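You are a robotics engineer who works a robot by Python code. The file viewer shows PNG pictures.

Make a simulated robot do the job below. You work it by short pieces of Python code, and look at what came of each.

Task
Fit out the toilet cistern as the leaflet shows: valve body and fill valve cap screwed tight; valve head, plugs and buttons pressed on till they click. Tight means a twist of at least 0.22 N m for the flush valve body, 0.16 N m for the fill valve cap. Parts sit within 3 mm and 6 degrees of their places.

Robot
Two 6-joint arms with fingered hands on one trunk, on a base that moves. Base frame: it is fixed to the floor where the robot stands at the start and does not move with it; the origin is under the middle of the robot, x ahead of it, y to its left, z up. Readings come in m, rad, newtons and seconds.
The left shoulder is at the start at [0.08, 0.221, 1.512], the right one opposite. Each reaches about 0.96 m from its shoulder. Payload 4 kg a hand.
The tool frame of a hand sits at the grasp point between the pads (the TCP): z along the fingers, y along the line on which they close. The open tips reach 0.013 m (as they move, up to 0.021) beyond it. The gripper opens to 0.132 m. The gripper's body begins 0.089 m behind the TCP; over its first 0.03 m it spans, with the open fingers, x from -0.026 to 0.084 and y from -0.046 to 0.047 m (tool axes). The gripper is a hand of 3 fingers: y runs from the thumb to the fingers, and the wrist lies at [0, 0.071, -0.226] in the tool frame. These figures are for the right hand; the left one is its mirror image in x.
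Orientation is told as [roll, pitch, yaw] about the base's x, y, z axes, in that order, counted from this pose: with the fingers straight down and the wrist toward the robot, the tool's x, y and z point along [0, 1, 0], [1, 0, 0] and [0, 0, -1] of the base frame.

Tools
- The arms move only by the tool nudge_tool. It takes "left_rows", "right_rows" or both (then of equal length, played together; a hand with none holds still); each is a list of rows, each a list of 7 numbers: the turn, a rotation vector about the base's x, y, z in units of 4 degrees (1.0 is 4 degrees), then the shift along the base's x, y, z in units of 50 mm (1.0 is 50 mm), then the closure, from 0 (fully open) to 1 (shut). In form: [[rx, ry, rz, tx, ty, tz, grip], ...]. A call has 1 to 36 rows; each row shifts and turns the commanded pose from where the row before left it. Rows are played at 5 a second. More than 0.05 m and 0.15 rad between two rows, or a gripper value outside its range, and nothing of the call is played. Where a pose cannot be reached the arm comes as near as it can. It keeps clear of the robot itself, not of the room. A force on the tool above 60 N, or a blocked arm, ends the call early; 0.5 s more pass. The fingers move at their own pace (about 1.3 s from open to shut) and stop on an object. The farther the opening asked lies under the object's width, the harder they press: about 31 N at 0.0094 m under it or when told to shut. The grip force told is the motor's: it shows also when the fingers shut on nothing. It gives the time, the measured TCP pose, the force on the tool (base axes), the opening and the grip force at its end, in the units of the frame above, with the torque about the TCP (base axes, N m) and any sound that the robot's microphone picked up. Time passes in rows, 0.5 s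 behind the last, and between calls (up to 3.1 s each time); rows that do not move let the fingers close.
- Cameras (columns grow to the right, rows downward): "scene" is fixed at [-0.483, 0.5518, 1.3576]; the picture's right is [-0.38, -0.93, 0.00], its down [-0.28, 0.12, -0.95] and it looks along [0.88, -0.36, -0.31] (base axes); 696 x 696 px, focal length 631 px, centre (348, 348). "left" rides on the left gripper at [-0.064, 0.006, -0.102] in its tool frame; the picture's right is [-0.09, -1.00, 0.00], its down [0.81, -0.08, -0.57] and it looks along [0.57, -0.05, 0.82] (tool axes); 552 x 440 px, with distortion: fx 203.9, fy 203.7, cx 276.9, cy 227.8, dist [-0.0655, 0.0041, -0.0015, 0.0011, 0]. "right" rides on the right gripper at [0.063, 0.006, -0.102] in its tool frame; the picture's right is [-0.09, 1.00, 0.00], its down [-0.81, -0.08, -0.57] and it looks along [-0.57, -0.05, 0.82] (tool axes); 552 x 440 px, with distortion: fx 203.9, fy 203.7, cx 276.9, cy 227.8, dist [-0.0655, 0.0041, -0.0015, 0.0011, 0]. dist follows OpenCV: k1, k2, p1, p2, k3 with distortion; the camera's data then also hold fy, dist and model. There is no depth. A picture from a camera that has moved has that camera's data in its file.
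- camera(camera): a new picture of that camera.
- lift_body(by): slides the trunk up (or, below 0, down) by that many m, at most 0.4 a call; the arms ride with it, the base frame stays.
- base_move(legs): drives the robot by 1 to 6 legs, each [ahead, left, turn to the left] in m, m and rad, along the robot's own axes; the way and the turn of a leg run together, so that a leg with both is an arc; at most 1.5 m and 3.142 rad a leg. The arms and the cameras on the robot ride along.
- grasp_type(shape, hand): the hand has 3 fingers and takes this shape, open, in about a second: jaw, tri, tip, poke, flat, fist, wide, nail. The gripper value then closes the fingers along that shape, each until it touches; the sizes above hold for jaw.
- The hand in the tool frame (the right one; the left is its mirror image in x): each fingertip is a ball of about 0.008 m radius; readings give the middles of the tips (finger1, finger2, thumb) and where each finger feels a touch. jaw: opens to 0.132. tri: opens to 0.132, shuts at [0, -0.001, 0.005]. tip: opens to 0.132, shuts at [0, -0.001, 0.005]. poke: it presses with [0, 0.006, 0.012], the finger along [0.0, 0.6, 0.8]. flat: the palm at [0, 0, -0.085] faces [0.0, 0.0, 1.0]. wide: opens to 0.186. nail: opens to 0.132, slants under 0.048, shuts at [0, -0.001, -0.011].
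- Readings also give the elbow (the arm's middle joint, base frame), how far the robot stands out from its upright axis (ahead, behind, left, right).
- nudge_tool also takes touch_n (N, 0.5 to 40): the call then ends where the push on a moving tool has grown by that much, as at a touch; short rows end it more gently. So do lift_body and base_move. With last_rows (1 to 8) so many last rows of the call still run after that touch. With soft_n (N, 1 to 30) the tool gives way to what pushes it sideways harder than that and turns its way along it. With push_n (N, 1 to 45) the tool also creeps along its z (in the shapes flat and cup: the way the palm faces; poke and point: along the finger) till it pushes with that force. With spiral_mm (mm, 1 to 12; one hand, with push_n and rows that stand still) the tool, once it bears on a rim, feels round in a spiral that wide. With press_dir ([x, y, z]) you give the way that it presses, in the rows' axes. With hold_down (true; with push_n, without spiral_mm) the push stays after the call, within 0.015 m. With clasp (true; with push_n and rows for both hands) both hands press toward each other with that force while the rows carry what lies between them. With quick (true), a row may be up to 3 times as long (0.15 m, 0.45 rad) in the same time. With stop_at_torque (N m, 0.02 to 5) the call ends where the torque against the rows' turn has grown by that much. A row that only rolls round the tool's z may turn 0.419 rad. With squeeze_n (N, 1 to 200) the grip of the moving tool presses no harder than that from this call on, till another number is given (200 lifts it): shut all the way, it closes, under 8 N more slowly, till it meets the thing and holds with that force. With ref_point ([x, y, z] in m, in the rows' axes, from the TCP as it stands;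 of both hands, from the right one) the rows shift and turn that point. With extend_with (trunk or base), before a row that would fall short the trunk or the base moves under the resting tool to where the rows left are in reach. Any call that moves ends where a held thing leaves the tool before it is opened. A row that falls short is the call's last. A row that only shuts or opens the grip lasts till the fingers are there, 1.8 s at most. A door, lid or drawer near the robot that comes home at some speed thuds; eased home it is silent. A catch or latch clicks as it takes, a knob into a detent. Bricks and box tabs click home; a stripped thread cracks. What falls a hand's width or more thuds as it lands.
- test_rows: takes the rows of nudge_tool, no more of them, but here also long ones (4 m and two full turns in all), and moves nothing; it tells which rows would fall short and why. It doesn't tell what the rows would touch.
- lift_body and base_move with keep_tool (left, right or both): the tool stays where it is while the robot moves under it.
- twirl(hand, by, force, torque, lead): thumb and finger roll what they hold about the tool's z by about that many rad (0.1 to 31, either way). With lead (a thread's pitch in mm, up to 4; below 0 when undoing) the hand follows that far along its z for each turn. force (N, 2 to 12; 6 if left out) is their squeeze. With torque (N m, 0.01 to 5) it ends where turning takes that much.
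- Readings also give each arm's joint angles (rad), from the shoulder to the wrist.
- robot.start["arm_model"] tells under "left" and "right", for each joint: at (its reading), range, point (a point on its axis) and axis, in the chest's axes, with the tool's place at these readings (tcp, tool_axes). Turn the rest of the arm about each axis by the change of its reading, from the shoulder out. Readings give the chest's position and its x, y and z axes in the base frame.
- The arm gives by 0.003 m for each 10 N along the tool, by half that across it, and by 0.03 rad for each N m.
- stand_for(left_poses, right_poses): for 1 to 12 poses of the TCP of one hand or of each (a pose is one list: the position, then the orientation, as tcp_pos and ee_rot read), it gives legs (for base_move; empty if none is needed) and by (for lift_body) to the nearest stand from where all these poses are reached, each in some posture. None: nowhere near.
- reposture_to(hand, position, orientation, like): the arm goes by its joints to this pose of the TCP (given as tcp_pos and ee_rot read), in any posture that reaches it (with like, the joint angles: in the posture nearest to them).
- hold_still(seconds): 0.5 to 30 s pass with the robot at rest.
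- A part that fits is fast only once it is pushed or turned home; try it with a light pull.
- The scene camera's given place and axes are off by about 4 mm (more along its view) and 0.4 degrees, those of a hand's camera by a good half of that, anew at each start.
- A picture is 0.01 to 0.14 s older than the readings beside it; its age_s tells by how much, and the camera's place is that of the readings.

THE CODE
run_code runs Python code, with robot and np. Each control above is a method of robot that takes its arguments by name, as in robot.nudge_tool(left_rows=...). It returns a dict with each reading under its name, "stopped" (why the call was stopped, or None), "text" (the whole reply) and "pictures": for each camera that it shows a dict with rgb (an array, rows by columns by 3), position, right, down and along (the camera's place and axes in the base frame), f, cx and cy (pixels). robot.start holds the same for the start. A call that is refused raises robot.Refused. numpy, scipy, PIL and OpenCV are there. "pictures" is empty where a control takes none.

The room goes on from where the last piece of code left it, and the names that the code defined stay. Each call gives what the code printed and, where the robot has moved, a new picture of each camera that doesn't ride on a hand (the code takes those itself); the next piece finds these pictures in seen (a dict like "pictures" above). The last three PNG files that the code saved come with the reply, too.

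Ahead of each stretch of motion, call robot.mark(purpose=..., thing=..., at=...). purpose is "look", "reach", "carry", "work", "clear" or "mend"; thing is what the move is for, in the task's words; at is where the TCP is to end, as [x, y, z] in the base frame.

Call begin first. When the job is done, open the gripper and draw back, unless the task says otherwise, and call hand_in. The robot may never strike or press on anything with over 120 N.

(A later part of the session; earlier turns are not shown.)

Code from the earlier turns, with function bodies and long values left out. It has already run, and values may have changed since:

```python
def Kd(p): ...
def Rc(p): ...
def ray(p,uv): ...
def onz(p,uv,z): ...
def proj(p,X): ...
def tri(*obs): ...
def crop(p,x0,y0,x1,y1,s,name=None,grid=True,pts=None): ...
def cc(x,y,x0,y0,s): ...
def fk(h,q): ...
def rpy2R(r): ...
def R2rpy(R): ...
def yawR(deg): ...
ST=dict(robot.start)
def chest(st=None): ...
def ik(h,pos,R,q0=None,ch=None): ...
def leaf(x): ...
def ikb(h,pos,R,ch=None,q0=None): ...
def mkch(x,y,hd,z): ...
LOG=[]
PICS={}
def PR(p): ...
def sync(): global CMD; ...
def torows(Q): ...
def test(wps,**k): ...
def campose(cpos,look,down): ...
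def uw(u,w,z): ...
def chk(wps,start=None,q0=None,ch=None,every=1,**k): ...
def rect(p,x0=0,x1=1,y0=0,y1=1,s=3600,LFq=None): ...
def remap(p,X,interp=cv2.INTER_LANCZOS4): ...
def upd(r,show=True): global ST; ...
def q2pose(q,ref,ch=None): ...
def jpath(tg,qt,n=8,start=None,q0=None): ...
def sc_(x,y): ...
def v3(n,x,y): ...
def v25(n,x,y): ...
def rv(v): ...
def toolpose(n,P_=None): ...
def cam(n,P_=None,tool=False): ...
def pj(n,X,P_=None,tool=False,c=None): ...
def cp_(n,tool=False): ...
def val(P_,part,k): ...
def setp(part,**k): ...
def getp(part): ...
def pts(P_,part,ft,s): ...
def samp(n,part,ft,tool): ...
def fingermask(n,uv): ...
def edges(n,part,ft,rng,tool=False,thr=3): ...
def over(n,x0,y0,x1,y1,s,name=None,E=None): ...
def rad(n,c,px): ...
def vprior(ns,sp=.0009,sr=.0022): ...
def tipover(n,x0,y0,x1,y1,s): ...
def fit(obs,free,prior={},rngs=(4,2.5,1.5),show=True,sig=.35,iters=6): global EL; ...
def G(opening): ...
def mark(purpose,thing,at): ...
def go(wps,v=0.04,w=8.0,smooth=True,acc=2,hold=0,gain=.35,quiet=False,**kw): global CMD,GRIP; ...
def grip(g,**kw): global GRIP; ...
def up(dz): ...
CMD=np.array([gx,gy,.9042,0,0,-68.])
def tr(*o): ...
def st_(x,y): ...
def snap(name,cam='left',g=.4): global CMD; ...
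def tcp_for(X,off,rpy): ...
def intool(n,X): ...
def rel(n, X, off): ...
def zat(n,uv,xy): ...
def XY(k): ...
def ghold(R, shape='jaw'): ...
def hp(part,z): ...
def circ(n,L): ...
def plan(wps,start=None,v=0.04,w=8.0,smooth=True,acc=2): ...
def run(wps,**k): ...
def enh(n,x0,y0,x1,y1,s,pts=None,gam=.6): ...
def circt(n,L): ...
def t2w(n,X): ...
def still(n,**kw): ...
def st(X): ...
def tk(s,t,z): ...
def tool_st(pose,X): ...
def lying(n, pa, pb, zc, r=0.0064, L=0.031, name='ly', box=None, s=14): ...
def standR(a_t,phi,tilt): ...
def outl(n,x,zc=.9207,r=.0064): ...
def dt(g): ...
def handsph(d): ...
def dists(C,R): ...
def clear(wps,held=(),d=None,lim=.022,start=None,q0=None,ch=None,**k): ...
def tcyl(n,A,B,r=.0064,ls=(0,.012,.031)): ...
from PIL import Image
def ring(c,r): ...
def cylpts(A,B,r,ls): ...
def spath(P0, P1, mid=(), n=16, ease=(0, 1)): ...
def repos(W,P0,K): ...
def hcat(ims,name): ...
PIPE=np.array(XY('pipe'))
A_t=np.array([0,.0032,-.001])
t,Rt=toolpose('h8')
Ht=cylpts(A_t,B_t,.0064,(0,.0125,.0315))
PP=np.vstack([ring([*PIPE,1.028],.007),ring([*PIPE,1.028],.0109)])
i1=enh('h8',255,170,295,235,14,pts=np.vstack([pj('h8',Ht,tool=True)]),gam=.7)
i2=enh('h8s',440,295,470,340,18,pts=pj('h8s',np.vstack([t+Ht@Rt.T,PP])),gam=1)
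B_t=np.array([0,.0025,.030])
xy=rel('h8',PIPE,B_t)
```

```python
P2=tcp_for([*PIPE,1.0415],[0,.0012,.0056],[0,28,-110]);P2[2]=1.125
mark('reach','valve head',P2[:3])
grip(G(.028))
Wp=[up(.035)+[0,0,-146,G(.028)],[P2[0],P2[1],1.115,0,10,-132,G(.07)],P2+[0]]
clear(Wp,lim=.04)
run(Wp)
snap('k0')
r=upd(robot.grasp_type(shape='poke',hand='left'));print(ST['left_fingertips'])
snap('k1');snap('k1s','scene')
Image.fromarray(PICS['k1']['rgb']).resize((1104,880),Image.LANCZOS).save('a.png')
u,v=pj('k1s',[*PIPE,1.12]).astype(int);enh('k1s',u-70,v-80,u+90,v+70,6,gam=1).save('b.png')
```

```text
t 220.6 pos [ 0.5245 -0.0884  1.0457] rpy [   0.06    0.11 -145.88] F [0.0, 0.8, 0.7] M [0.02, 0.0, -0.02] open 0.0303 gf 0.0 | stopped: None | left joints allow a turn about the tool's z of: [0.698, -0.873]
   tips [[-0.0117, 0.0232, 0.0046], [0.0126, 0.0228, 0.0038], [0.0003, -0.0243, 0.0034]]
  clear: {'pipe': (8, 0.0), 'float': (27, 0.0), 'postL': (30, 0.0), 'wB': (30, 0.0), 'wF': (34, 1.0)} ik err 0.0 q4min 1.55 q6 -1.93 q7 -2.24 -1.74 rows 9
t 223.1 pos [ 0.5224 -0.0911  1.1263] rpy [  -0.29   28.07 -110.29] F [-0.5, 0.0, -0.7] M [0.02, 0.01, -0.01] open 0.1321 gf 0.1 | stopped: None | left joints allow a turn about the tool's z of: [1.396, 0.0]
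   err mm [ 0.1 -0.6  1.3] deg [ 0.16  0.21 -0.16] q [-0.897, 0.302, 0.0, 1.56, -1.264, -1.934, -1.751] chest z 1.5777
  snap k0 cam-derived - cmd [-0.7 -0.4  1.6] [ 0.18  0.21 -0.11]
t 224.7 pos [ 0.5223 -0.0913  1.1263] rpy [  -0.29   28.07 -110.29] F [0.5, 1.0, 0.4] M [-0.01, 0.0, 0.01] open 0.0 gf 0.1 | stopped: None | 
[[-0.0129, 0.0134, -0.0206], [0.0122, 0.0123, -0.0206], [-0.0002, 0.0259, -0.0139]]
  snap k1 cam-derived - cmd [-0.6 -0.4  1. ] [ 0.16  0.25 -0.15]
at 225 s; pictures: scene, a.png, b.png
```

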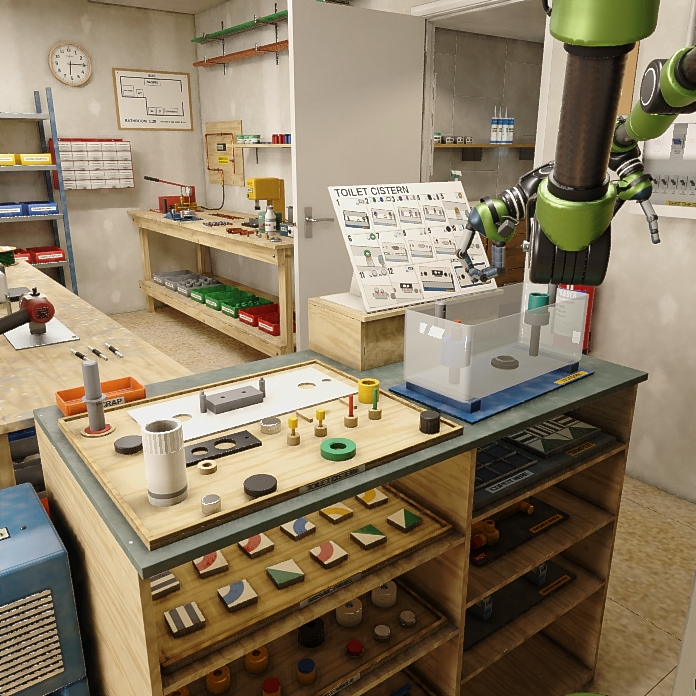

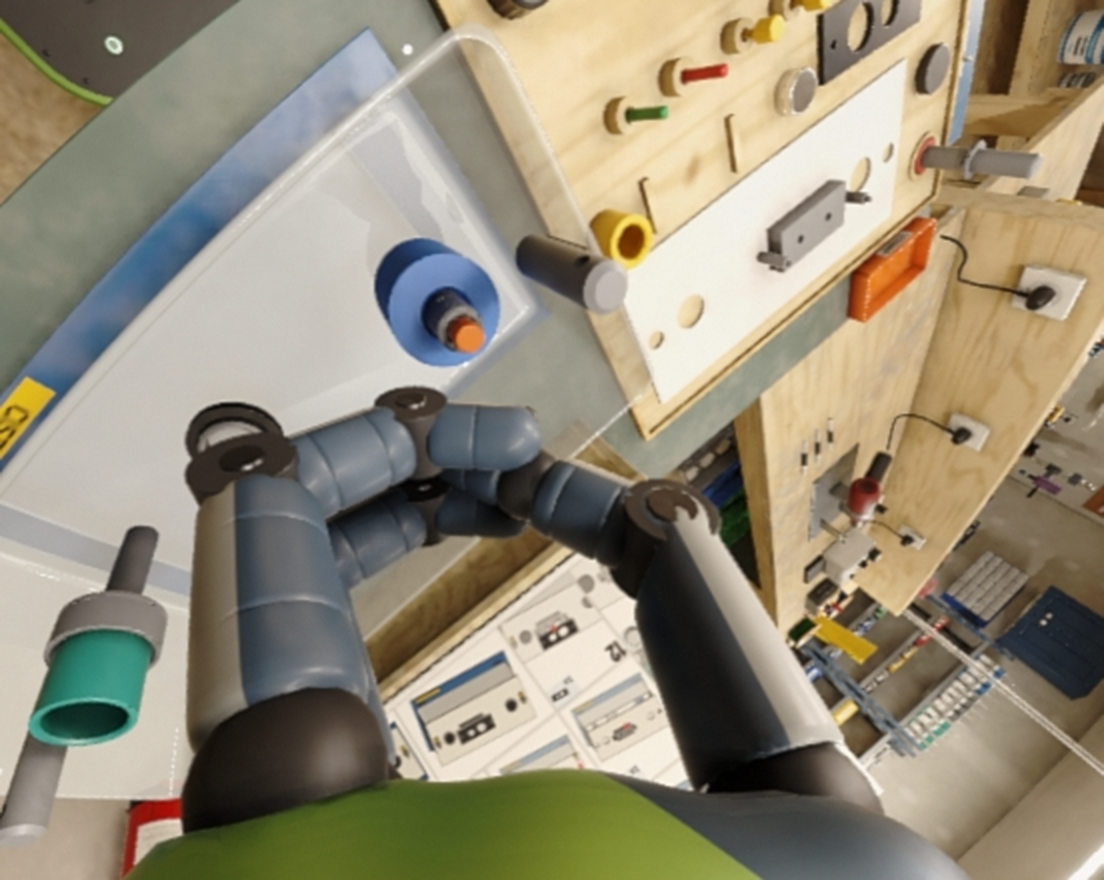

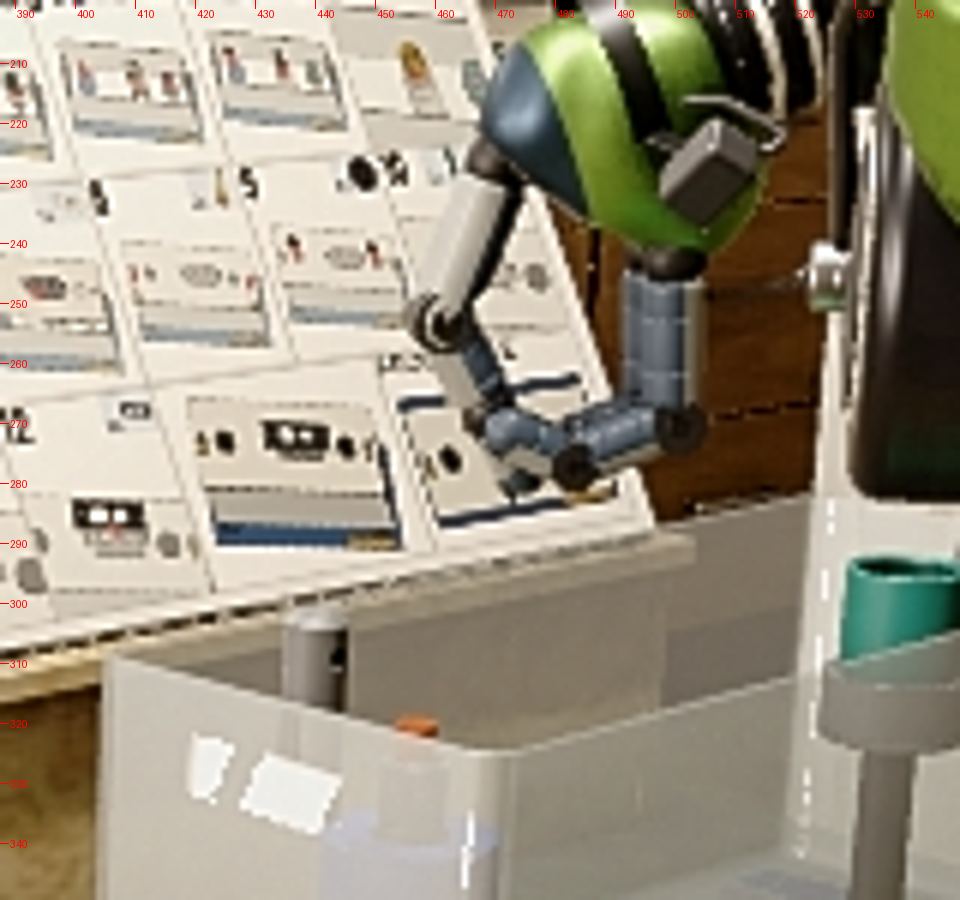

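```python
print(ST['text'])
print(type(LOG),len(LOG));print(LOG[-1] if len(str(LOG[-1]))<1500 else str(LOG[-1])[:1500])
for i,l in enumerate(LOG):
    s=str(l)
    if 'poke' in s or 'fist' in s or 'flat' in s or 'nail' in s:
        d=l if isinstance(l,dict) else None
        print(i,(d.get('time'),d.get('left_shape'),d.get('left_fingertips'),d.get('left_opening')) if d else s[:300])
Image.fromarray(PICS['k1']['rgb'][170:330,130:380]).resize((1250,800),Image.LANCZOS).save('a.png')
```

```text
time: 224.7
left_tcp_pos: [0.5223, -0.0913, 1.1263]
left_ee_rot: [-0.005, 0.49, -1.925]
left_force: [0.5, 1.0, 0.4]
left_moment: [-0.01, 0.0, 0.01]
left_opening: 0.0
left_grip_force: 0.1
left_shape: poke
left_fingertips: [[-0.0129, 0.0134, -0.0206], [0.0122, 0.0123, -0.0206], [-0.0002, 0.0259, -0.0139]]
left_joint angles: [-0.897, 0.302, 0.0, 1.56, -1.262, -1.934, -1.752]
left_elbow: [0.1915, -0.0472, 1.2304]
right_tcp_pos: [0.7399, -0.7146, 1.1474]
right_ee_rot: [0.001, 0.003, 0.261]
right_force: [-0.2, -0.6, 0.1]
right_moment: [0.0, -0.01, -0.02]
right_opening: 0.1322
right_grip_force: 0.1
right_shape: jaw
right_fingertips: [[0.0124, 0.0739, 0.0048], [-0.012, 0.0738, 0.0045], [-0.0001, -0.0751, 0.004]]
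right_joint angles: [0.726, 1.197, 0.0, 0.188, -0.469, -1.908, -0.763]
right_elbow: [0.5085, -0.5452, 1.4791]
trunk travel left (down, up): [-0.831, 0.009]
robot x, y, heading: [0.0525, -0.1934, 0.263]
stands out: [0.668, 0.29, 0.318, 0.739]
chest position: [0.056, -0.1948, 1.5777]
chest axes: [[0.9657, 0.2597, -0.0027], [-0.2597, 0.9657, 0.0022], [0.0032, -0.0015, 1.0]]
<class 'list'> 91
{'stopped': None, 'text': 'time: 224.7\nleft_tcp_pos: [0.5223, -0.0913, 1.1263]\nleft_ee_rot: [-0.005, 0.49, -1.925]\nleft_force: [0.5, 1.0, 0.4]\nleft_moment: [-0.01, 0.0, 0.01]\nleft_opening: 0.0\nleft_grip_force: 0.1\nleft_shape: poke\nleft_fingertips: [[-0.0129, 0.0134, -0.0206], [0.0122, 0.0123, -0.0206], [-0.0002, 0.0259, -0.0139]]\nleft_joint angles: [-0.897, 0.302, 0.0, 1.56, -1.262, -1.934, -1.752]\nleft_elbow: [0.1915, -0.0472, 1.2304]\nright_tcp_pos: [0.7399, -0.7146, 1.1474]\nright_ee_rot: [0.001, 0.003, 0.261]\nright_force: [-0.2, -0.6, 0.1]\nright_moment: [0.0, -0.01, -0.02]\nright_opening: 0.1322\nright_grip_force: 0.1\nright_shape: jaw\nright_fingertips: [[0.0124, 0.0739, 0.0048], [-0.012, 0.0738, 0.0045], [-0.0001, -0.0751, 0.004]]\nright_joint angles: [0.726, 1.197, 0.0, 0.188, -0.469, -1.908, -0.763]\nright_elbow: [0.5085, -0.5452, 1.4791]\ntrunk travel left (down, up): [-0.831, 0.009]\nrobot x, y, heading: [0.0525, -0.1934, 0.263]\nstands out: [0.668, 0.29, 0.318, 0.739]\nchest position: [0.056, -0.1948, 1.5777]\nchest axes: [[0.9657, 0.2597, -0.0027], [-0.2597, 0.9657, 0.0022], [0.0032, -0.0015, 1.0]]', 'time': 224.7, 'left_tcp_pos': [0.5223, -0.0913, 1.1263], 'left_ee_rot': [-0.005, 0.49, -1.925], 'left_force': [0.5, 1.0, 0.4], 'left_moment': [-0.01, 0.0, 0.01], 'left_opening': 0.0, 'left_grip_force': 0.1, 'left_shape': 'poke', 'left_fingertips': [[-0.0129, 0.0134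, -0.0206], [0.0122, 0.0123, -0.0206], [-0.0002, 0.0259, -0.0139]], 'left_joint angles': [-0
63 (158.0, 'poke', [[-0.0122, 0.011, -0.0224], [0.0117, 0.0111, -0.0218], [-0.0003, 0.0269, -0.012]], 0.0)
64 (159.4, 'poke', [[-0.0114, 0.0119, -0.0242], [0.0112, 0.0118, -0.0236], [0.0006, 0.0277, -0.0138]], 0.0)
90 (224.7, 'poke', [[-0.0129, 0.0134, -0.0206], [0.0122, 0.0123, -0.0206], [-0.0002, 0.0259, -0.0139]], 0.0)
at 225 s; pictures: a.png
```

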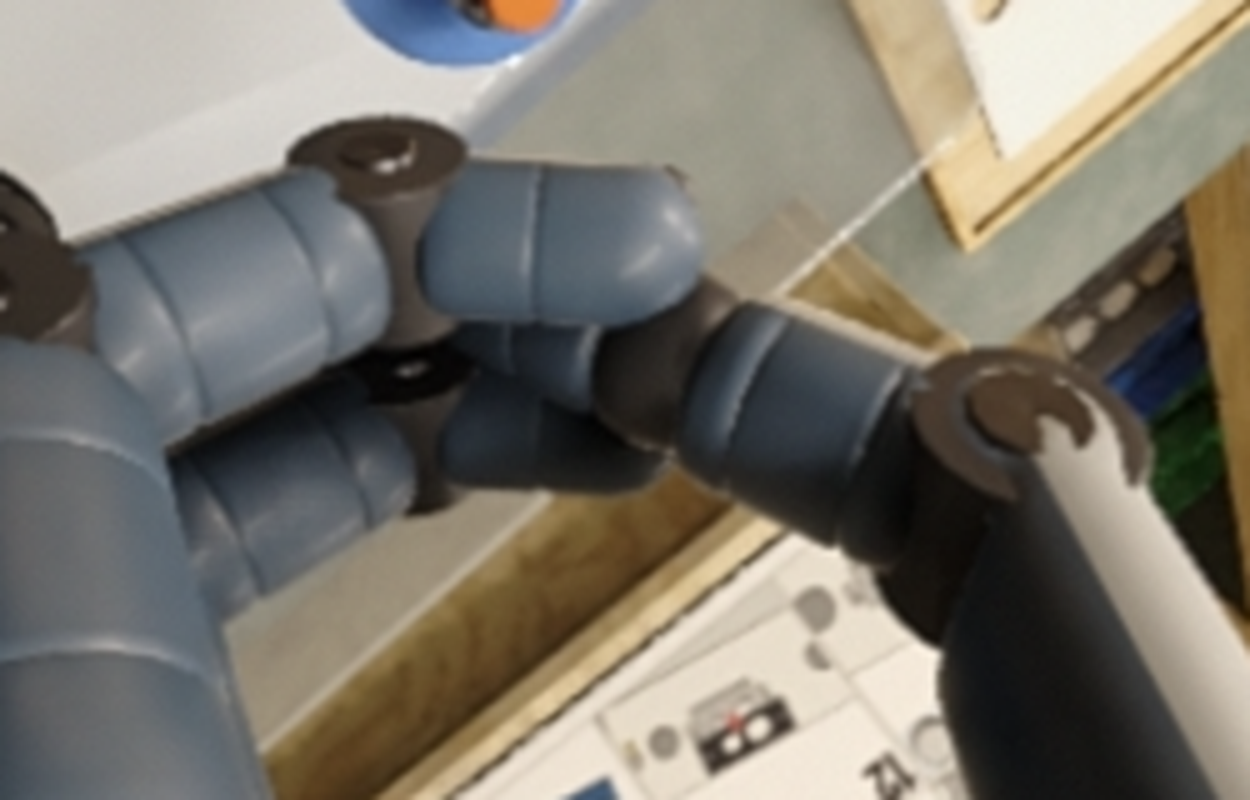

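```python
for i in range(54,68):
    d=LOG[i];print(i,d.get('time'),d.get('left_shape'),np.round(d['left_tcp_pos'],4),d['left_force'],'gf',d['left_grip_force'],d.get('left_fingertips'),'touch',d.get('left_touch'),d['stopped'],d.get('heard'))
print({k:v for k,v in robot.start.items() if k not in ('pictures','arm_model','text')}.keys())
print(robot.start['text'][:3000])
```

```text
54 138.1 tip [ 0.5279 -0.0868  1.0436] [-2.1, 0.0, 1.1] gf 6.8 [[-0.0117, 0.0092, 0.0051], [0.0122, 0.0038, 0.0045], [0.0003, -0.0092, 0.0033]] touch [[-0.0064, 0.0082, 0.0061], [0.0065, 0.0038, 0.0031], [-0.0001, -0.0022, 0.0044]] stopped in row 11 (left hand): the force on the tool changed by as much as was asked; the commanded pose now lies on the row's line, as far along as the tool got None
55 139.5 tip [ 0.5279 -0.0871  1.0437] [0.6, 0.4, 0.7] gf 0.1 [[-0.0123, 0.0221, 0.0052], [0.0113, 0.0229, 0.0052], [0.0003, -0.0232, 0.0043]] touch None None None
56 141.0 tip [ 0.5273 -0.086   1.0632] [0.1, 0.3, 0.3] gf 0.0 [[-0.0123, 0.0221, 0.0052], [0.0113, 0.0229, 0.0052], [0.0003, -0.0232, 0.0043]] touch None None None
57 143.0 tip [ 0.5161 -0.0943  1.0646] [-1.0, -0.6, -0.6] gf 31.0 [[-0.0126, 0.0006, 0.0031], [0.0113, -0.0002, 0.0033], [0.0001, 0.0005, -0.0004]] touch None None None
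58 145.9 tip [ 0.5159 -0.0965  1.0443] [-4.0, -3.0, 5.5] gf 31.3 [[-0.0119, 0.0, 0.0019], [0.0123, -0.0008, 0.0025], [-0.0001, 0.0031, -0.0016]] touch None None None
59 149.6 tip [ 0.5219 -0.0902  1.0555] [0.5, 1.0, 0.1] gf 31.0 [[-0.0119, -0.0005, 0.0025], [0.0123, -0.0008, 0.0025], [-0.0001, 0.0031, -0.0016]] touch None None None
60 152.2 tip [ 0.5242 -0.0901  1.0503] [-1.5, 0.3, 4.4] gf 31.0 [[-0.0119, -0.0005, 0.0025], [0.0123, -0.0008, 0.0025], [-0.0004, 0.0037, -0.0023]] touch None stopped in row 9 (left hand): the force on the tool changed by as much as was asked; the commanded pose now lies on the row's line, as far along as the tool got None
61 154.4 tip [ 0.5218 -0.0905  1.0399] [-7.1, -0.8, 20.9] gf 31.3 [[-0.0118, -0.0054, -0.0001], [0.0122, -0.0049, 0.0004], [0.0003, 0.0108, -0.0062]] touch [None, None, [-0.0001, 0.0068, -0.0049]] None None
62 156.2 tip [ 0.5276 -0.0864  1.0913] [-0.5, 0.2, 0.0] gf 30.4 [[-0.012, -0.0044, 0.0013], [0.0121, -0.0032, 0.0022], [0.0, 0.0067, -0.0015]] touch None None thud
63 158.0 poke [ 0.5274 -0.0865  1.0912] [-0.8, -0.1, 0.0] gf 0.1 [[-0.0122, 0.011, -0.0224], [0.0117, 0.0111, -0.0218], [-0.0003, 0.0269, -0.012]] touch None None None
64 159.4 poke [ 0.5278 -0.0866  1.1543] [0.7, 0.2, -0.7] gf 0.1 [[-0.0114, 0.0119, -0.0242], [0.0112, 0.0118, -0.0236], [0.0006, 0.0277, -0.0138]] touch None None None
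65 160.3 jaw [ 0.5282 -0.0866  1.1547] [-0.2, 0.4, -0.5] gf 0.1 [[-0.0118, 0.0697, 0.0074], [0.0125, 0.0699, 0.0071], [0.0003, -0.067, 0.0068]] touch None None None
66 163.2 jaw [ 0.5818 -0.1069  1.1004] [0.0, 0.1, 0.5] gf 0.0 [[-0.012, 0.0732, 0.005], [0.0111, 0.0729, 0.0058], [0.0, -0.0741, 0.0053]] touch None None None
67 165.1 jaw [ 0.5837 -0.1048  0.9917] [0.6, -0.6, -0.6] gf 0.0 [[-0.012, 0.0732, 0.005], [0.0111, 0.0729, 0.0058], [-0.0006, -0.0758, 0.0047]] touch None None None
dict_keys(['stopped', 'time', 'left_tcp_pos', 'left_ee_rot', 'left_force', 'left_moment', 'left_opening', 'left_grip_force', 'left_shape', 'left_fingertips', 'left_joint angles', 'left_elbow', 'right_tcp_pos', 'right_ee_rot', 'right_force', 'right_moment', 'right_opening', 'right_grip_force', 'right_shape', 'right_fingertips', 'right_joint angles', 'right_elbow', 'trunk travel left (down, up)', 'robot x, y, heading', 'stands out', 'chest position', 'chest axes'])
time: 0.0
left_tcp_pos: [0.5304, 0.6815, 1.0843]
left_ee_rot: [0.0, 0.001, 0.001]
left_force: [0.5, 0.1, 0.1]
left_moment: [0.05, 0.02, 0.01]
left_opening: 0.1322
left_grip_force: 0.1
left_shape: jaw
left_fingertips: [[-0.0121, 0.0738, 0.0055], [0.0126, 0.0736, 0.0052], [0.0002, -0.0756, 0.0048]]
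left_joint angles: [0.73, 1.168, 0.0, 0.251, -0.475, -1.936, -0.784]
left_elbow: [0.3473, 0.4619, 1.3985]
right_tcp_pos: [0.5288, -0.6825, 1.0848]
right_ee_rot: [0.0, 0.002, 0.0]
right_force: [-0.4, 0.2, 0.4]
right_moment: [0.0, 0.04, -0.01]
right_opening: 0.1322
right_grip_force: 0.0
right_shape: jaw
right_fingertips: [[0.0124, 0.0739, 0.0048], [-0.012, 0.0738, 0.0045], [-0.0001, -0.0751, 0.004]]
right_joint angles: [0.73, 1.204, 0.0, 0.176, -0.469, -1.902, -0.764]
right_elbow: [0.3502, -0.4623, 1.4118]
trunk travel left (down, up): [-0.765, 0.075]
robot x, y, heading: [-0.0002, 0.0008, 0.005]
stands out: [0.668, 0.29, 0.737, 0.737]
chest position: [0.0043, 0.0008, 1.5121]
chest axes: [[1.0, 0.0, -0.0034], [0.0, 1.0, 0.0], [0.0034, 0.0, 1.0]]
at 225 s; pictures: none, as the robot has not moved
```

```python
TH=lambda o:[0,-(o/2+.0088),.004]
for yw in (-100,-110,-120):
    P=tcp_for([*PIPE,1.0415+.0075],TH(.06),[0,0,yw]);q,e=ik('left',P[:3],PR(P),ST['left_joint angles'])
    C,Rr=handsph(.038);d=dists(np.array(P[:3])+C@PR(P).T-[0,0,.004],Rr)
    print(yw,np.round(P,4),q.round(2),round(e,4),{k:round(v*1e3) for k,v in d.items() if v<.03})
setp('oi',x=PIPE[0],y=PIPE[1],z=1.0415,z1=1.029,r=.0064)
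obs=[(n,'oi',[('c','r','z','far',85),('l','r','z1','z')]) for n in ('k0','k1')]+[('k1s','oi',[('c','r','z','far',80)])]
obs+=[(n,'pipe',[('l','r',1.005,'z'),('c','r','z','near',80)]) for n in ('k0','k1')]
pr=vprior(['k0','k1']);pr.update({'oi.r':(.0064,.0002),'oi.x':(PIPE[0],.0005),'oi.y':(PIPE[1],.0005)})
fit(obs,['oi.z'],pr,rngs=(2.5,1.5,1.2))
hcat([over('k1',205,135,255,185,12),over('k1s',445,310,470,335,24)],'a.png')
```

```text
-100 [   0.5161   -0.1272    1.053     0.        0.     -100.    ] [-0.76  0.31  0.    1.5  -0.72 -1.96 -1.48] 0.0 {'postL': 18, 'pipe': 8, 'wF': 22}
-110 [   0.5095   -0.1255    1.053     0.        0.     -110.    ] [-0.77  0.26  0.    1.57 -0.73 -1.87 -1.62] 0.0 {'postL': 19, 'pipe': 8, 'wF': 10}
-120 [   0.5034   -0.1226    1.053     0.        0.     -120.    ] [-0.77  0.21  0.    1.64 -0.71 -1.78 -1.76] 0.0 {'postL': 21, 'pipe': 8, 'wF': 1}
rms 0.36 n 138
  oi z=1.0413(0.8) r=0.0063(0.1) x=0.5227(0.4) y=-0.0890(0.2)
  v.k0 0=0.0011(0.4) 1=0.0006(0.3) 2=0.0005(0.8) 3=0.0004(2.1) 4=-0.0006(2.1) 5=-0.0000(2.2)
  v.k1 0=0.0008(0.4) 1=0.0005(0.3) 2=0.0006(0.8) 3=0.0002(2.1) 4=-0.0005(2.1) 5=-0.0000(2.2)
at 225 s; pictures: a.png
```

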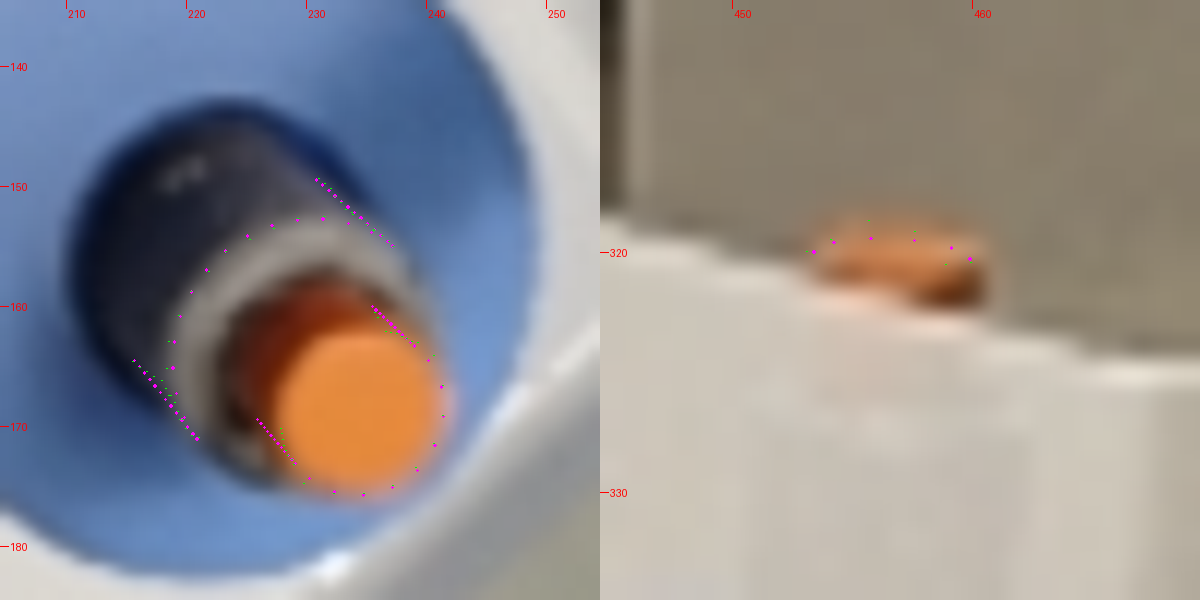

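```python
r=upd(robot.grasp_type(shape='jaw',hand='left'));GRIP=0.
o=.054
P=tcp_for([*PIPE,1.042+.0075+.008],TH(o),[0,0,-104])
Wp=[[P[0]+.004,P[1]+.006,1.095,0,8,-110,G(o)],P+[G(o)]]
clear(Wp,lim=.04)
mark('reach','valve head',P[:3])
run(Wp,v=.025,w=6,squeeze_n=200)
snap('k2');print(ST['left_fingertips'])
th_t=np.array(ST['left_fingertips'][2]);t,Rt=toolpose('k2');print('thumb',t+Rt@th_t)
OI=np.vstack([ring([*PIPE,1.042],.0064),ring([*PIPE,1.028],.0109)])
enh('k2',260,160,400,280,7,pts=pj('k2',np.vstack([OI,[t+Rt@th_t]])),gam=.8).save('a.png')
```

```text
t 225.6 pos [ 0.5223 -0.0913  1.1262] rpy [  -0.34   28.07 -110.41] F [0.9, -0.2, -0.3] M [0.03, 0.03, 0.0] open 0.1296 gf 0.1 | stopped: None | 
  clear: {'pipe': (20, 1.0), 'postL': (21, 1.0), 'wF': (23, 1.0)} ik err 0.0 q4min 1.55 q6 -1.95 q7 -1.74 -1.56 rows 7
t 227.7 pos [ 0.5159 -0.1245  1.0609] rpy [   0.      0.29 -104.22] F [0.3, 0.1, 0.4] M [0.02, 0.03, -0.01] open 0.0552 gf 0.1 | stopped: None | left joints allow a turn about the tool's z of: [1.571, 0.0]
   err mm [ 1.8 -0.8 -0.6] deg [ 0.28 -0.07 -0.22] q [-0.766, 0.291, 0.0, 1.56, -0.737, -1.944, -1.564] chest z 1.5777
  snap k2 cam-derived - cmd [ 1.3 -1.2 -0.1] [ 0.15 -0.09 -0.33]
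[[-0.0121, 0.0366, 0.0049], [0.0118, 0.0348, 0.0052], [0.0, -0.037, 0.0039]]
thumb [ 0.5241 -0.0886  1.0577]
at 228 s; pictures: scene, a.png
```

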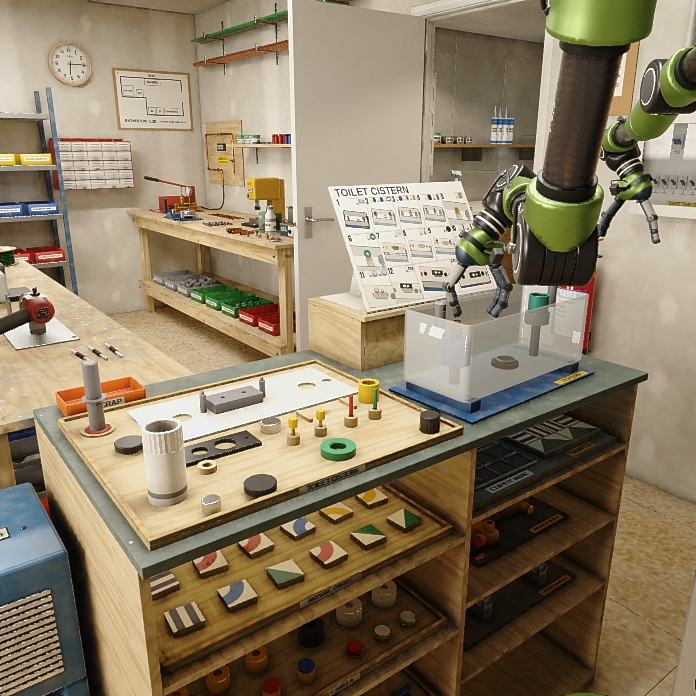

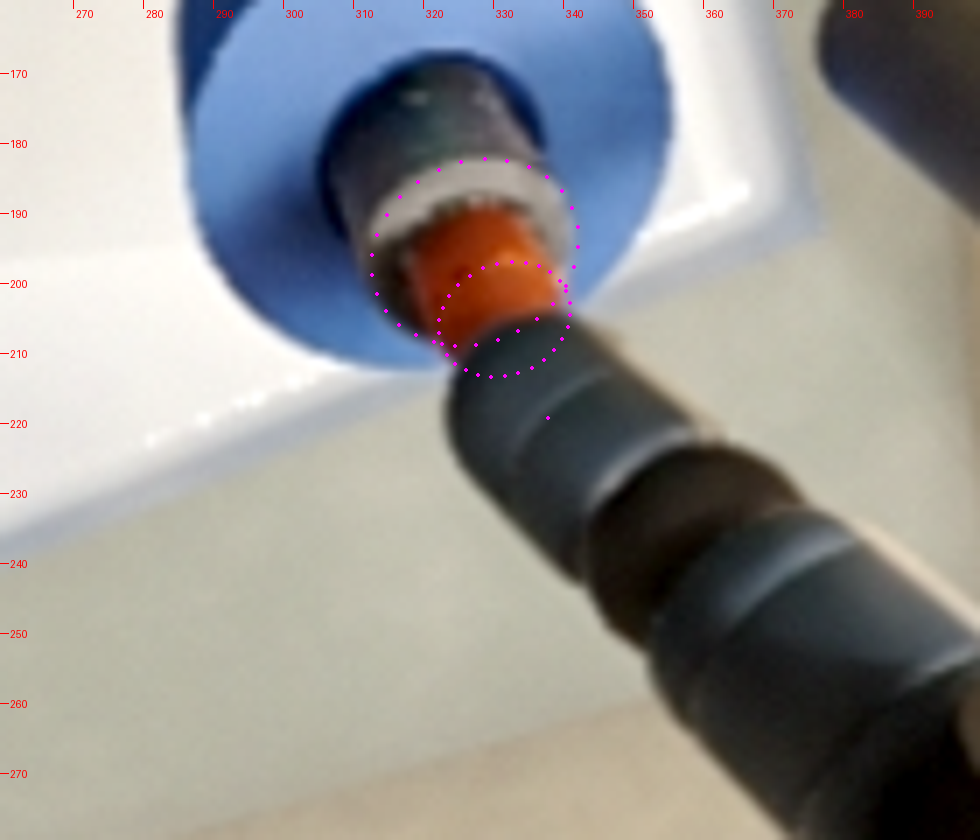

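```python
xy=rel('k2',PIPE,th_t)
z0=CMD[2]
mark('work','valve head',xy+[1.05])
r=go([xy+[z0-.005],xy+[z0-.026]],v=.002,acc=0,touch_n=28,gain=0)
print(ST['left_fingertips'],ST.get('left_touch'));print([l for l in r['text'].split('\n') if 'heard' in l or 'sound' in l])
snap('k3',g=0);snap('k3s','scene')
hcat([enh('k3',290,170,370,250,8,pts=pj('k3',OI),gam=.8),enh('k3s',440,295,475,335,16,gam=1)],'a.png')
```

```text
t 230.8 pos [ 0.5163 -0.1237  1.0539] rpy [   0.34    2.75 -103.88] F [-0.5, -0.3, 5.3] M [0.18, -0.06, 0.03] open 0.0544 gf 0.1 | stopped: stopped in row 13 (left hand): the force on the tool changed by as much as was asked; the commanded pose now lies on the row's line, as far along as the tool got | left joints allow a turn about the tool's z of: [1.571, 0.0] stopped in row 13 (left hand): the force on the tool changed by as much as was asked; the commanded pose now lies on the row's line, as far along as the tool got
   touch [None, None, [-0.0029, -0.0404, 0.0153]]
[[-0.0121, 0.0366, 0.0049], [0.0118, 0.0348, 0.0052], [-0.0004, -0.036, 0.0052]] [None, None, [-0.0029, -0.0404, 0.0153]]
[]
  snap k3 cam-derived - cmd [3.8 1.  0.5] [ 2.67 -1.1   0.06]
at 231 s; pictures: scene, a.png
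```

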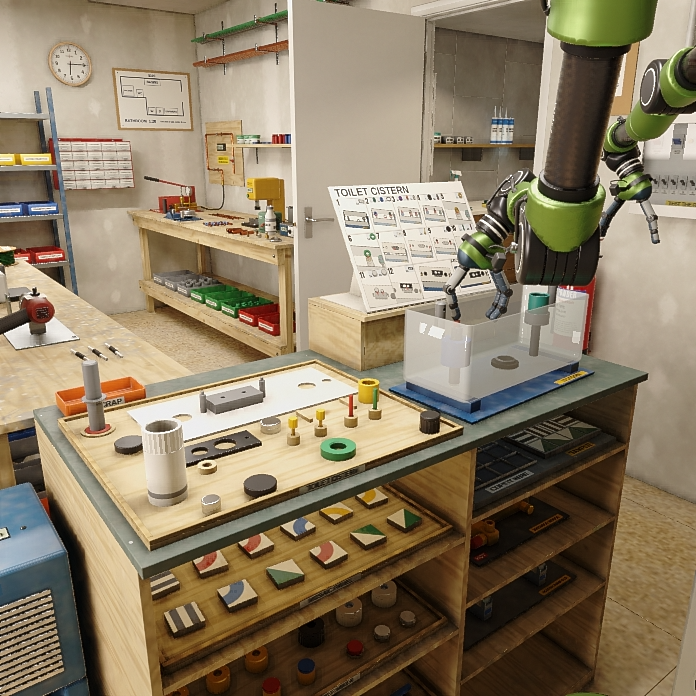

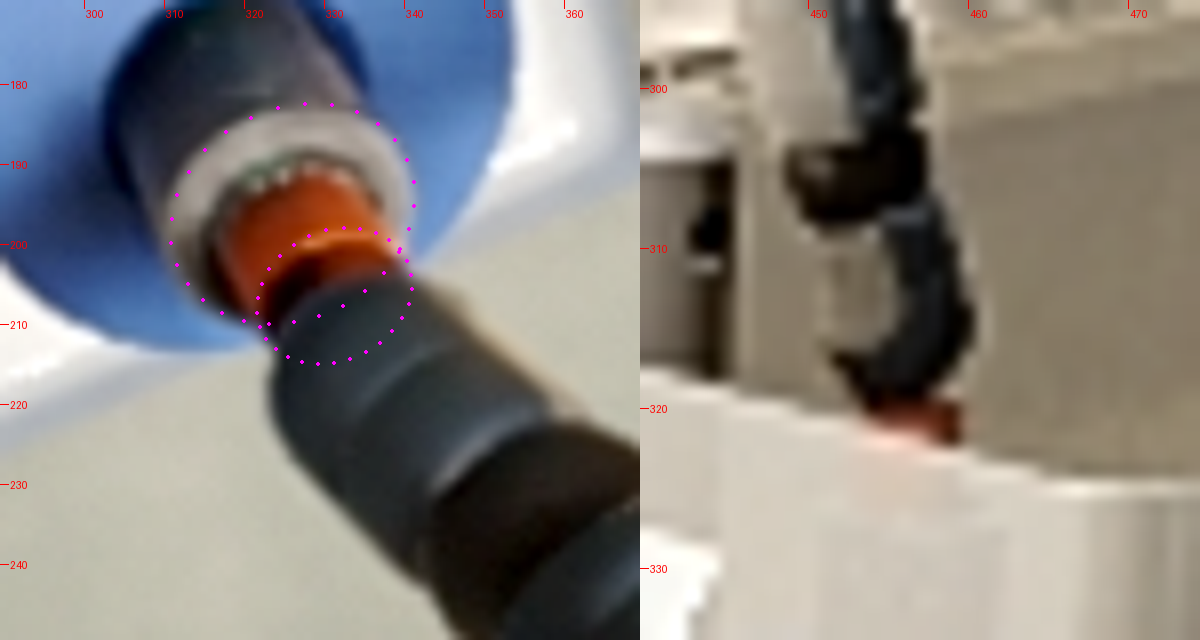

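```python
ims=[Image.fromarray(PICS[n]['rgb']) for n in ('la','lb','lc')]
hcat(ims,'a.png')
print(r['text'][:600])
```

```text
time: 230.8
left_tcp_pos: [0.5163, -0.1237, 1.0539]
left_ee_rot: [0.006, 0.048, -1.813]
left_force: [-0.5, -0.3, 5.3]
left_moment: [0.18, -0.06, 0.03]
left_opening: 0.0544
left_grip_force: 0.1
left_shape: jaw
left_fingertips: [[-0.0121, 0.0366, 0.0049], [0.0118, 0.0348, 0.0052], [-0.0004, -0.036, 0.0052]]
left_touch: [-, -, [-0.0029, -0.0404, 0.0153]]
left_joint angles: [-0.784, 0.295, 0.0, 1.527, -0.777, -1.934, -1.536]
left_elbow: [0.1946, -0.0311, 1.2262]
right_tcp_pos: [0.7391, -0.7136, 1.1474]
right_ee_rot: [0.001, 0.004, 0.262]
right_force: [0.2, -0.4, -0.2]
right_moment: [-0.02, -0.03,
at 231 s; pictures: a.png
```

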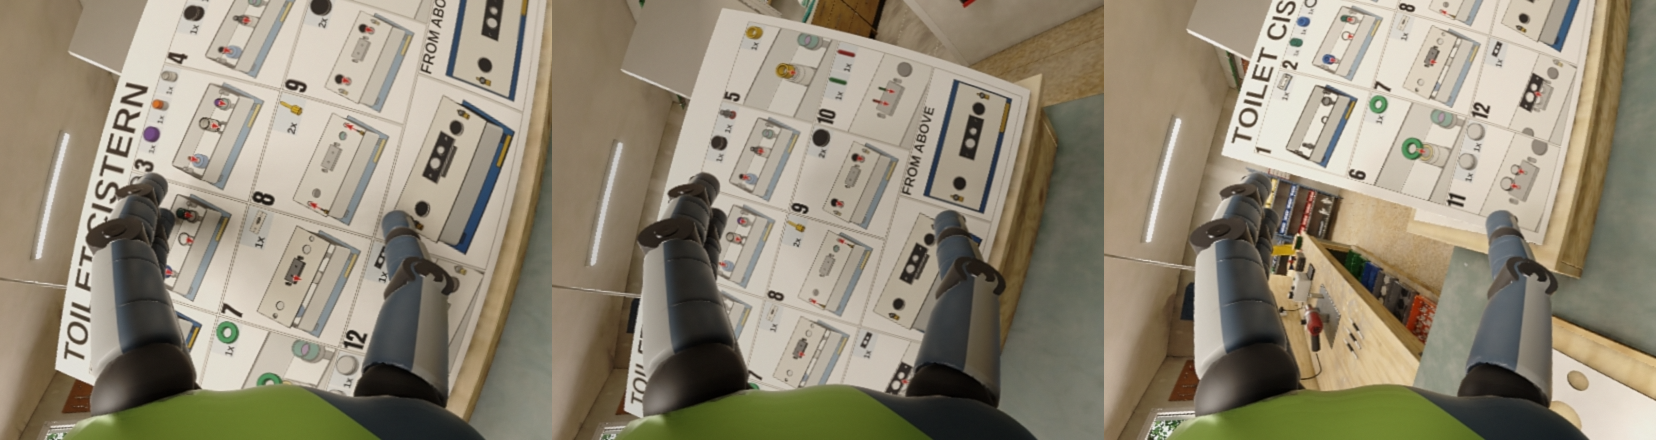

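```python
im=Image.fromarray(PICS['la']['rgb']).crop((135,0,295,200)).resize((1120,1400),Image.LANCZOS).rotate(-72,Image.BICUBIC,expand=True)
im.crop((100,350,im.width-50,im.height-200)).save('a.png')
im=Image.fromarray(PICS['lb']['rgb']).crop((145,90,255,300)).resize((770,1470),Image.LANCZOS).rotate(-72,Image.BICUBIC,expand=True)
im.save('b.png')
```

```text
at 231 s; pictures: a.png, b.png
```

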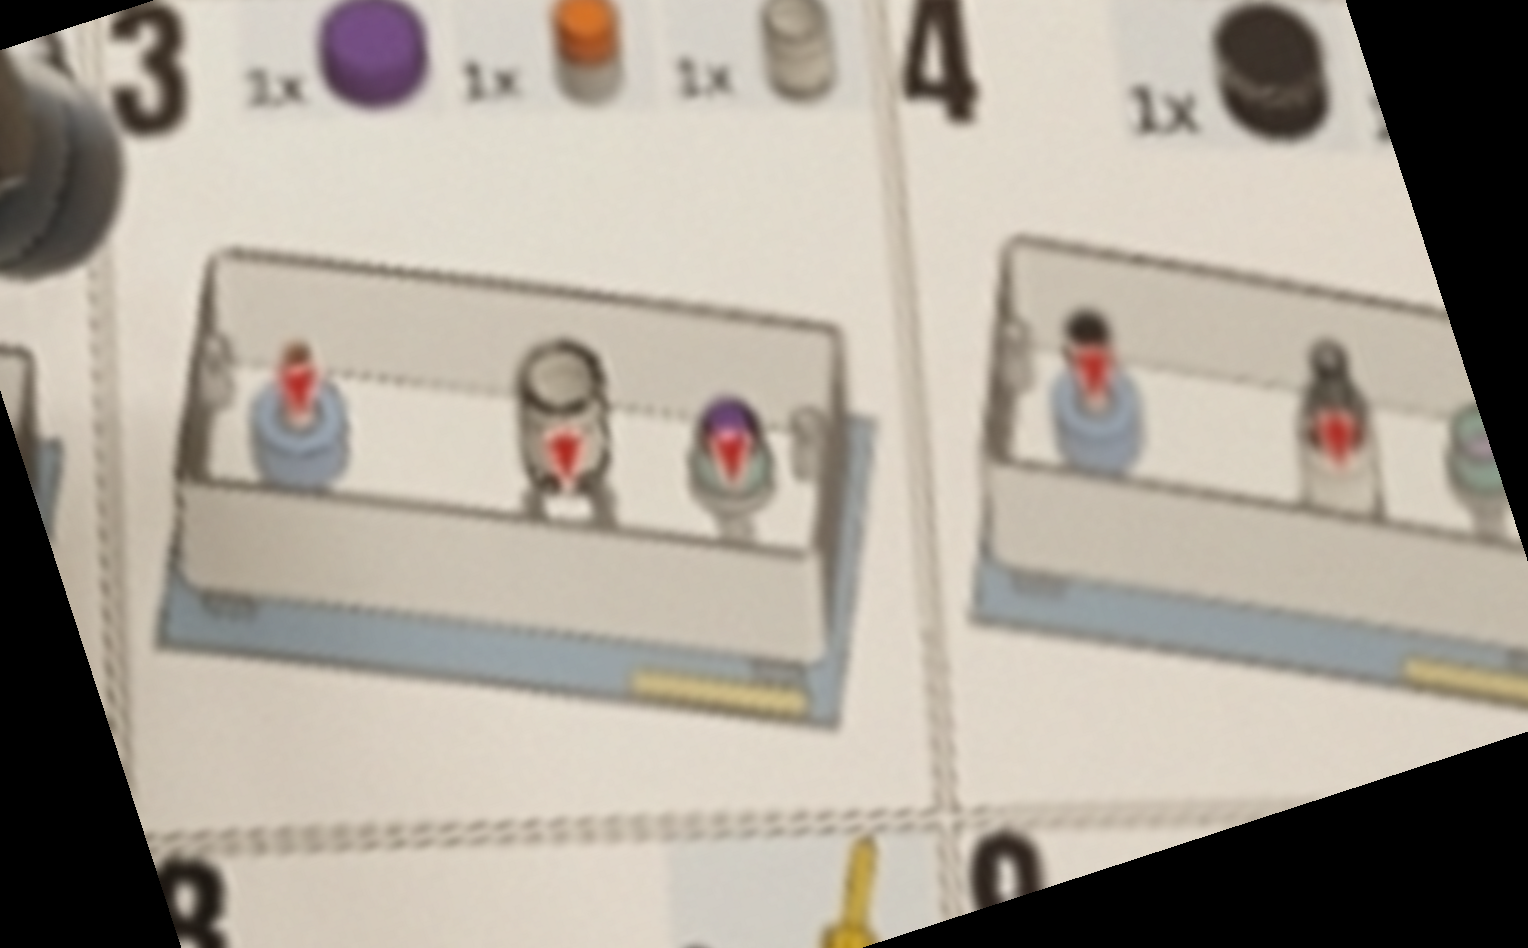

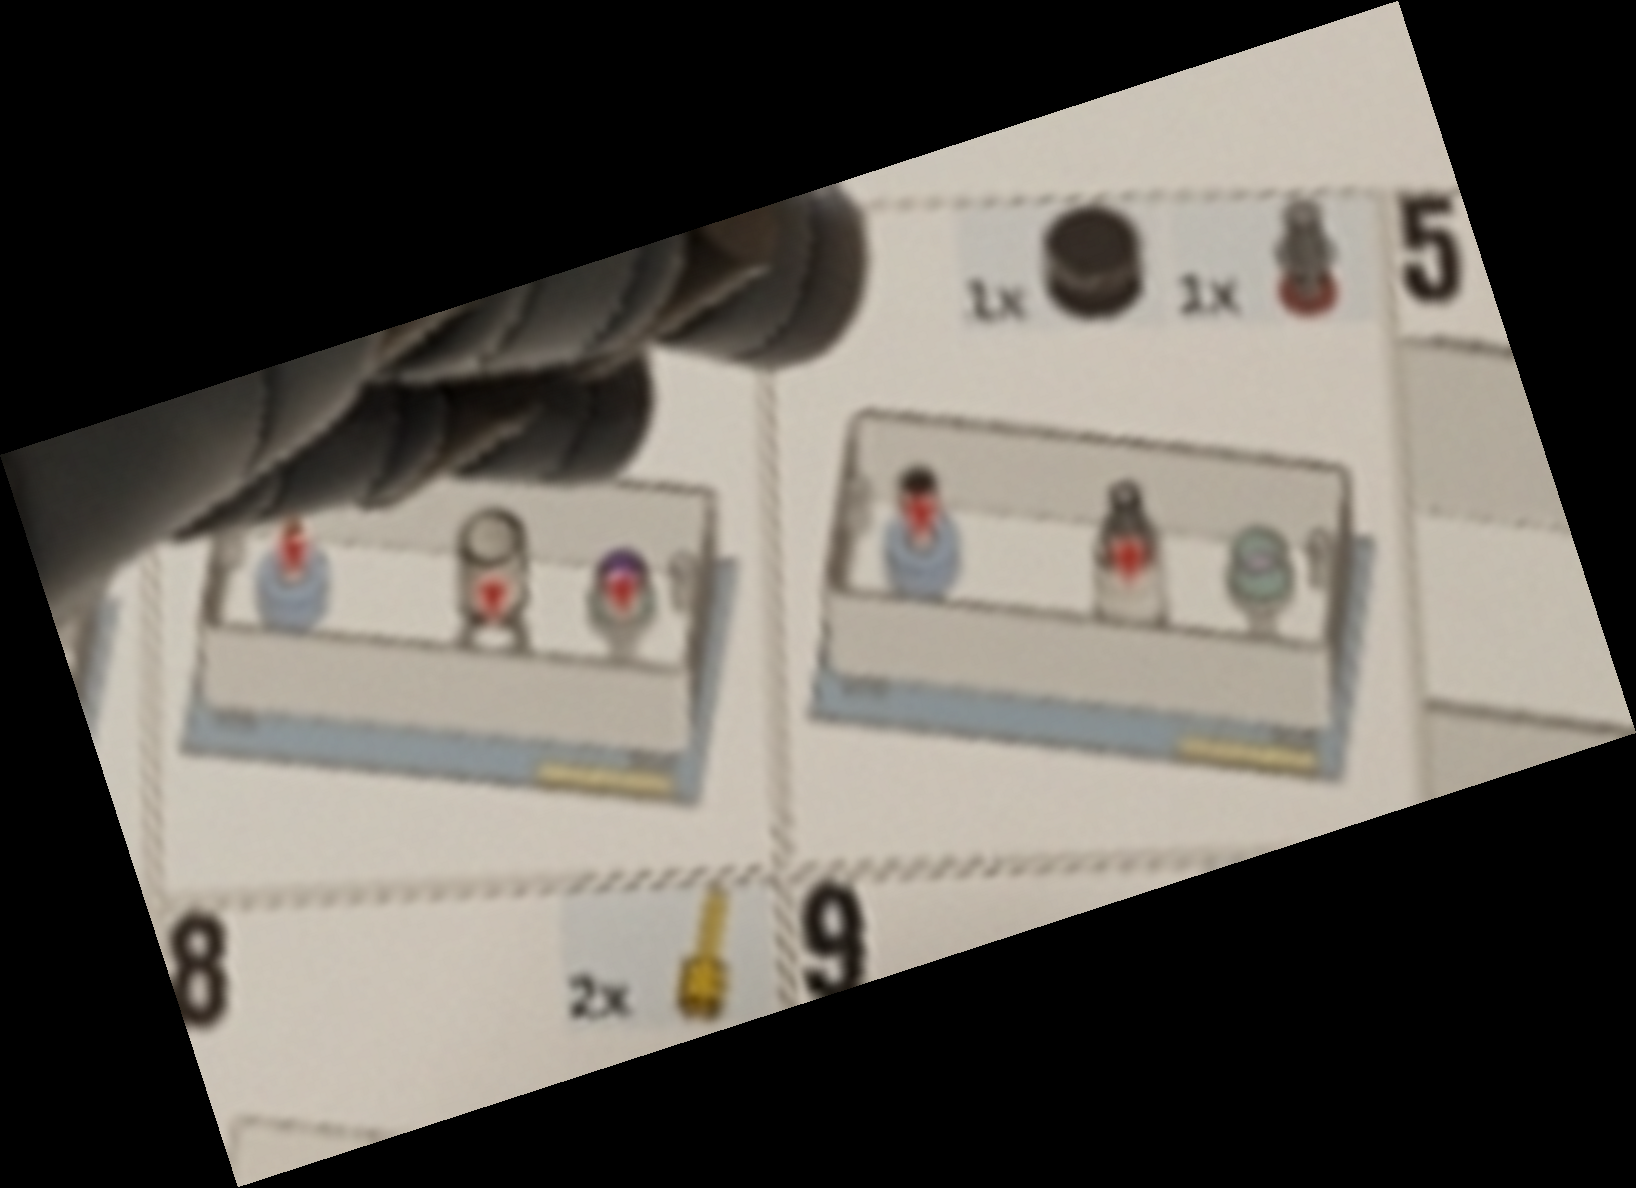

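```python
sync();t,Rt=toolpose('k3');nail=np.array([0,-.0402,.0145])
print('nail at',t+Rt@nail,PIPE)
xy=rel('k3',PIPE,nail);print(np.array(xy)-CMD[:2])
go([up(.0035),xy+[CMD[2]+.003]],v=.004,acc=0,gain=0)
r=still(11,push_n=35)
print(ST.get('left_touch'),r.get('heard'))
sync();snap('k4',g=0);snap('k4s','scene')
hcat([enh('k4',290,170,370,250,8,pts=pj('k4',OI),gam=.8),enh('k4s',440,295,475,335,16,gam=1)],'a.png')
```

```text
nail at [ 0.5271 -0.084   1.0419] [ 0.5228 -0.089 ]
[-0.0043 -0.005 ]
t 232.2 pos [ 0.5119 -0.1278  1.0556] rpy [   0.4     2.01 -104.05] F [0.1, -0.1, 0.6] M [0.01, 0.02, -0.03] open 0.0559 gf 0.2 | stopped: None | left joints allow a turn about the tool's z of: [1.571, 0.0]
   err mm [-0.1  0.9 -1.3] deg [-0.74  0.12 -0.17] q [-0.792, 0.29, 0.0, 1.541, -0.764, -1.944, -1.531] chest z 1.5785
t 234.7 pos [ 0.5124 -0.1277  1.0531] rpy [   0.8     4.53 -103.53] F [-5.8, -0.8, 35.3] M [1.43, -0.14, 0.23] open 0.0553 gf 0.0 | stopped: None | left joints allow a turn about the tool's z of: [1.571, -0.175]
   touch [None, None, [-0.003, -0.0406, 0.0139]]
   mean F [-3.95, -0.11, 27.59]
   tips [[-0.0121, 0.0366, 0.0049], [0.0118, 0.0348, 0.0052], [0.0, -0.0371, 0.0037]]
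[None, None, [-0.003, -0.0406, 0.0139]] None
  snap k4 cam-derived - cmd [ 0.2 -0.4 -1.1] [ 0.16  0.02 -0.06]
at 235 s; pictures: scene, a.png
```

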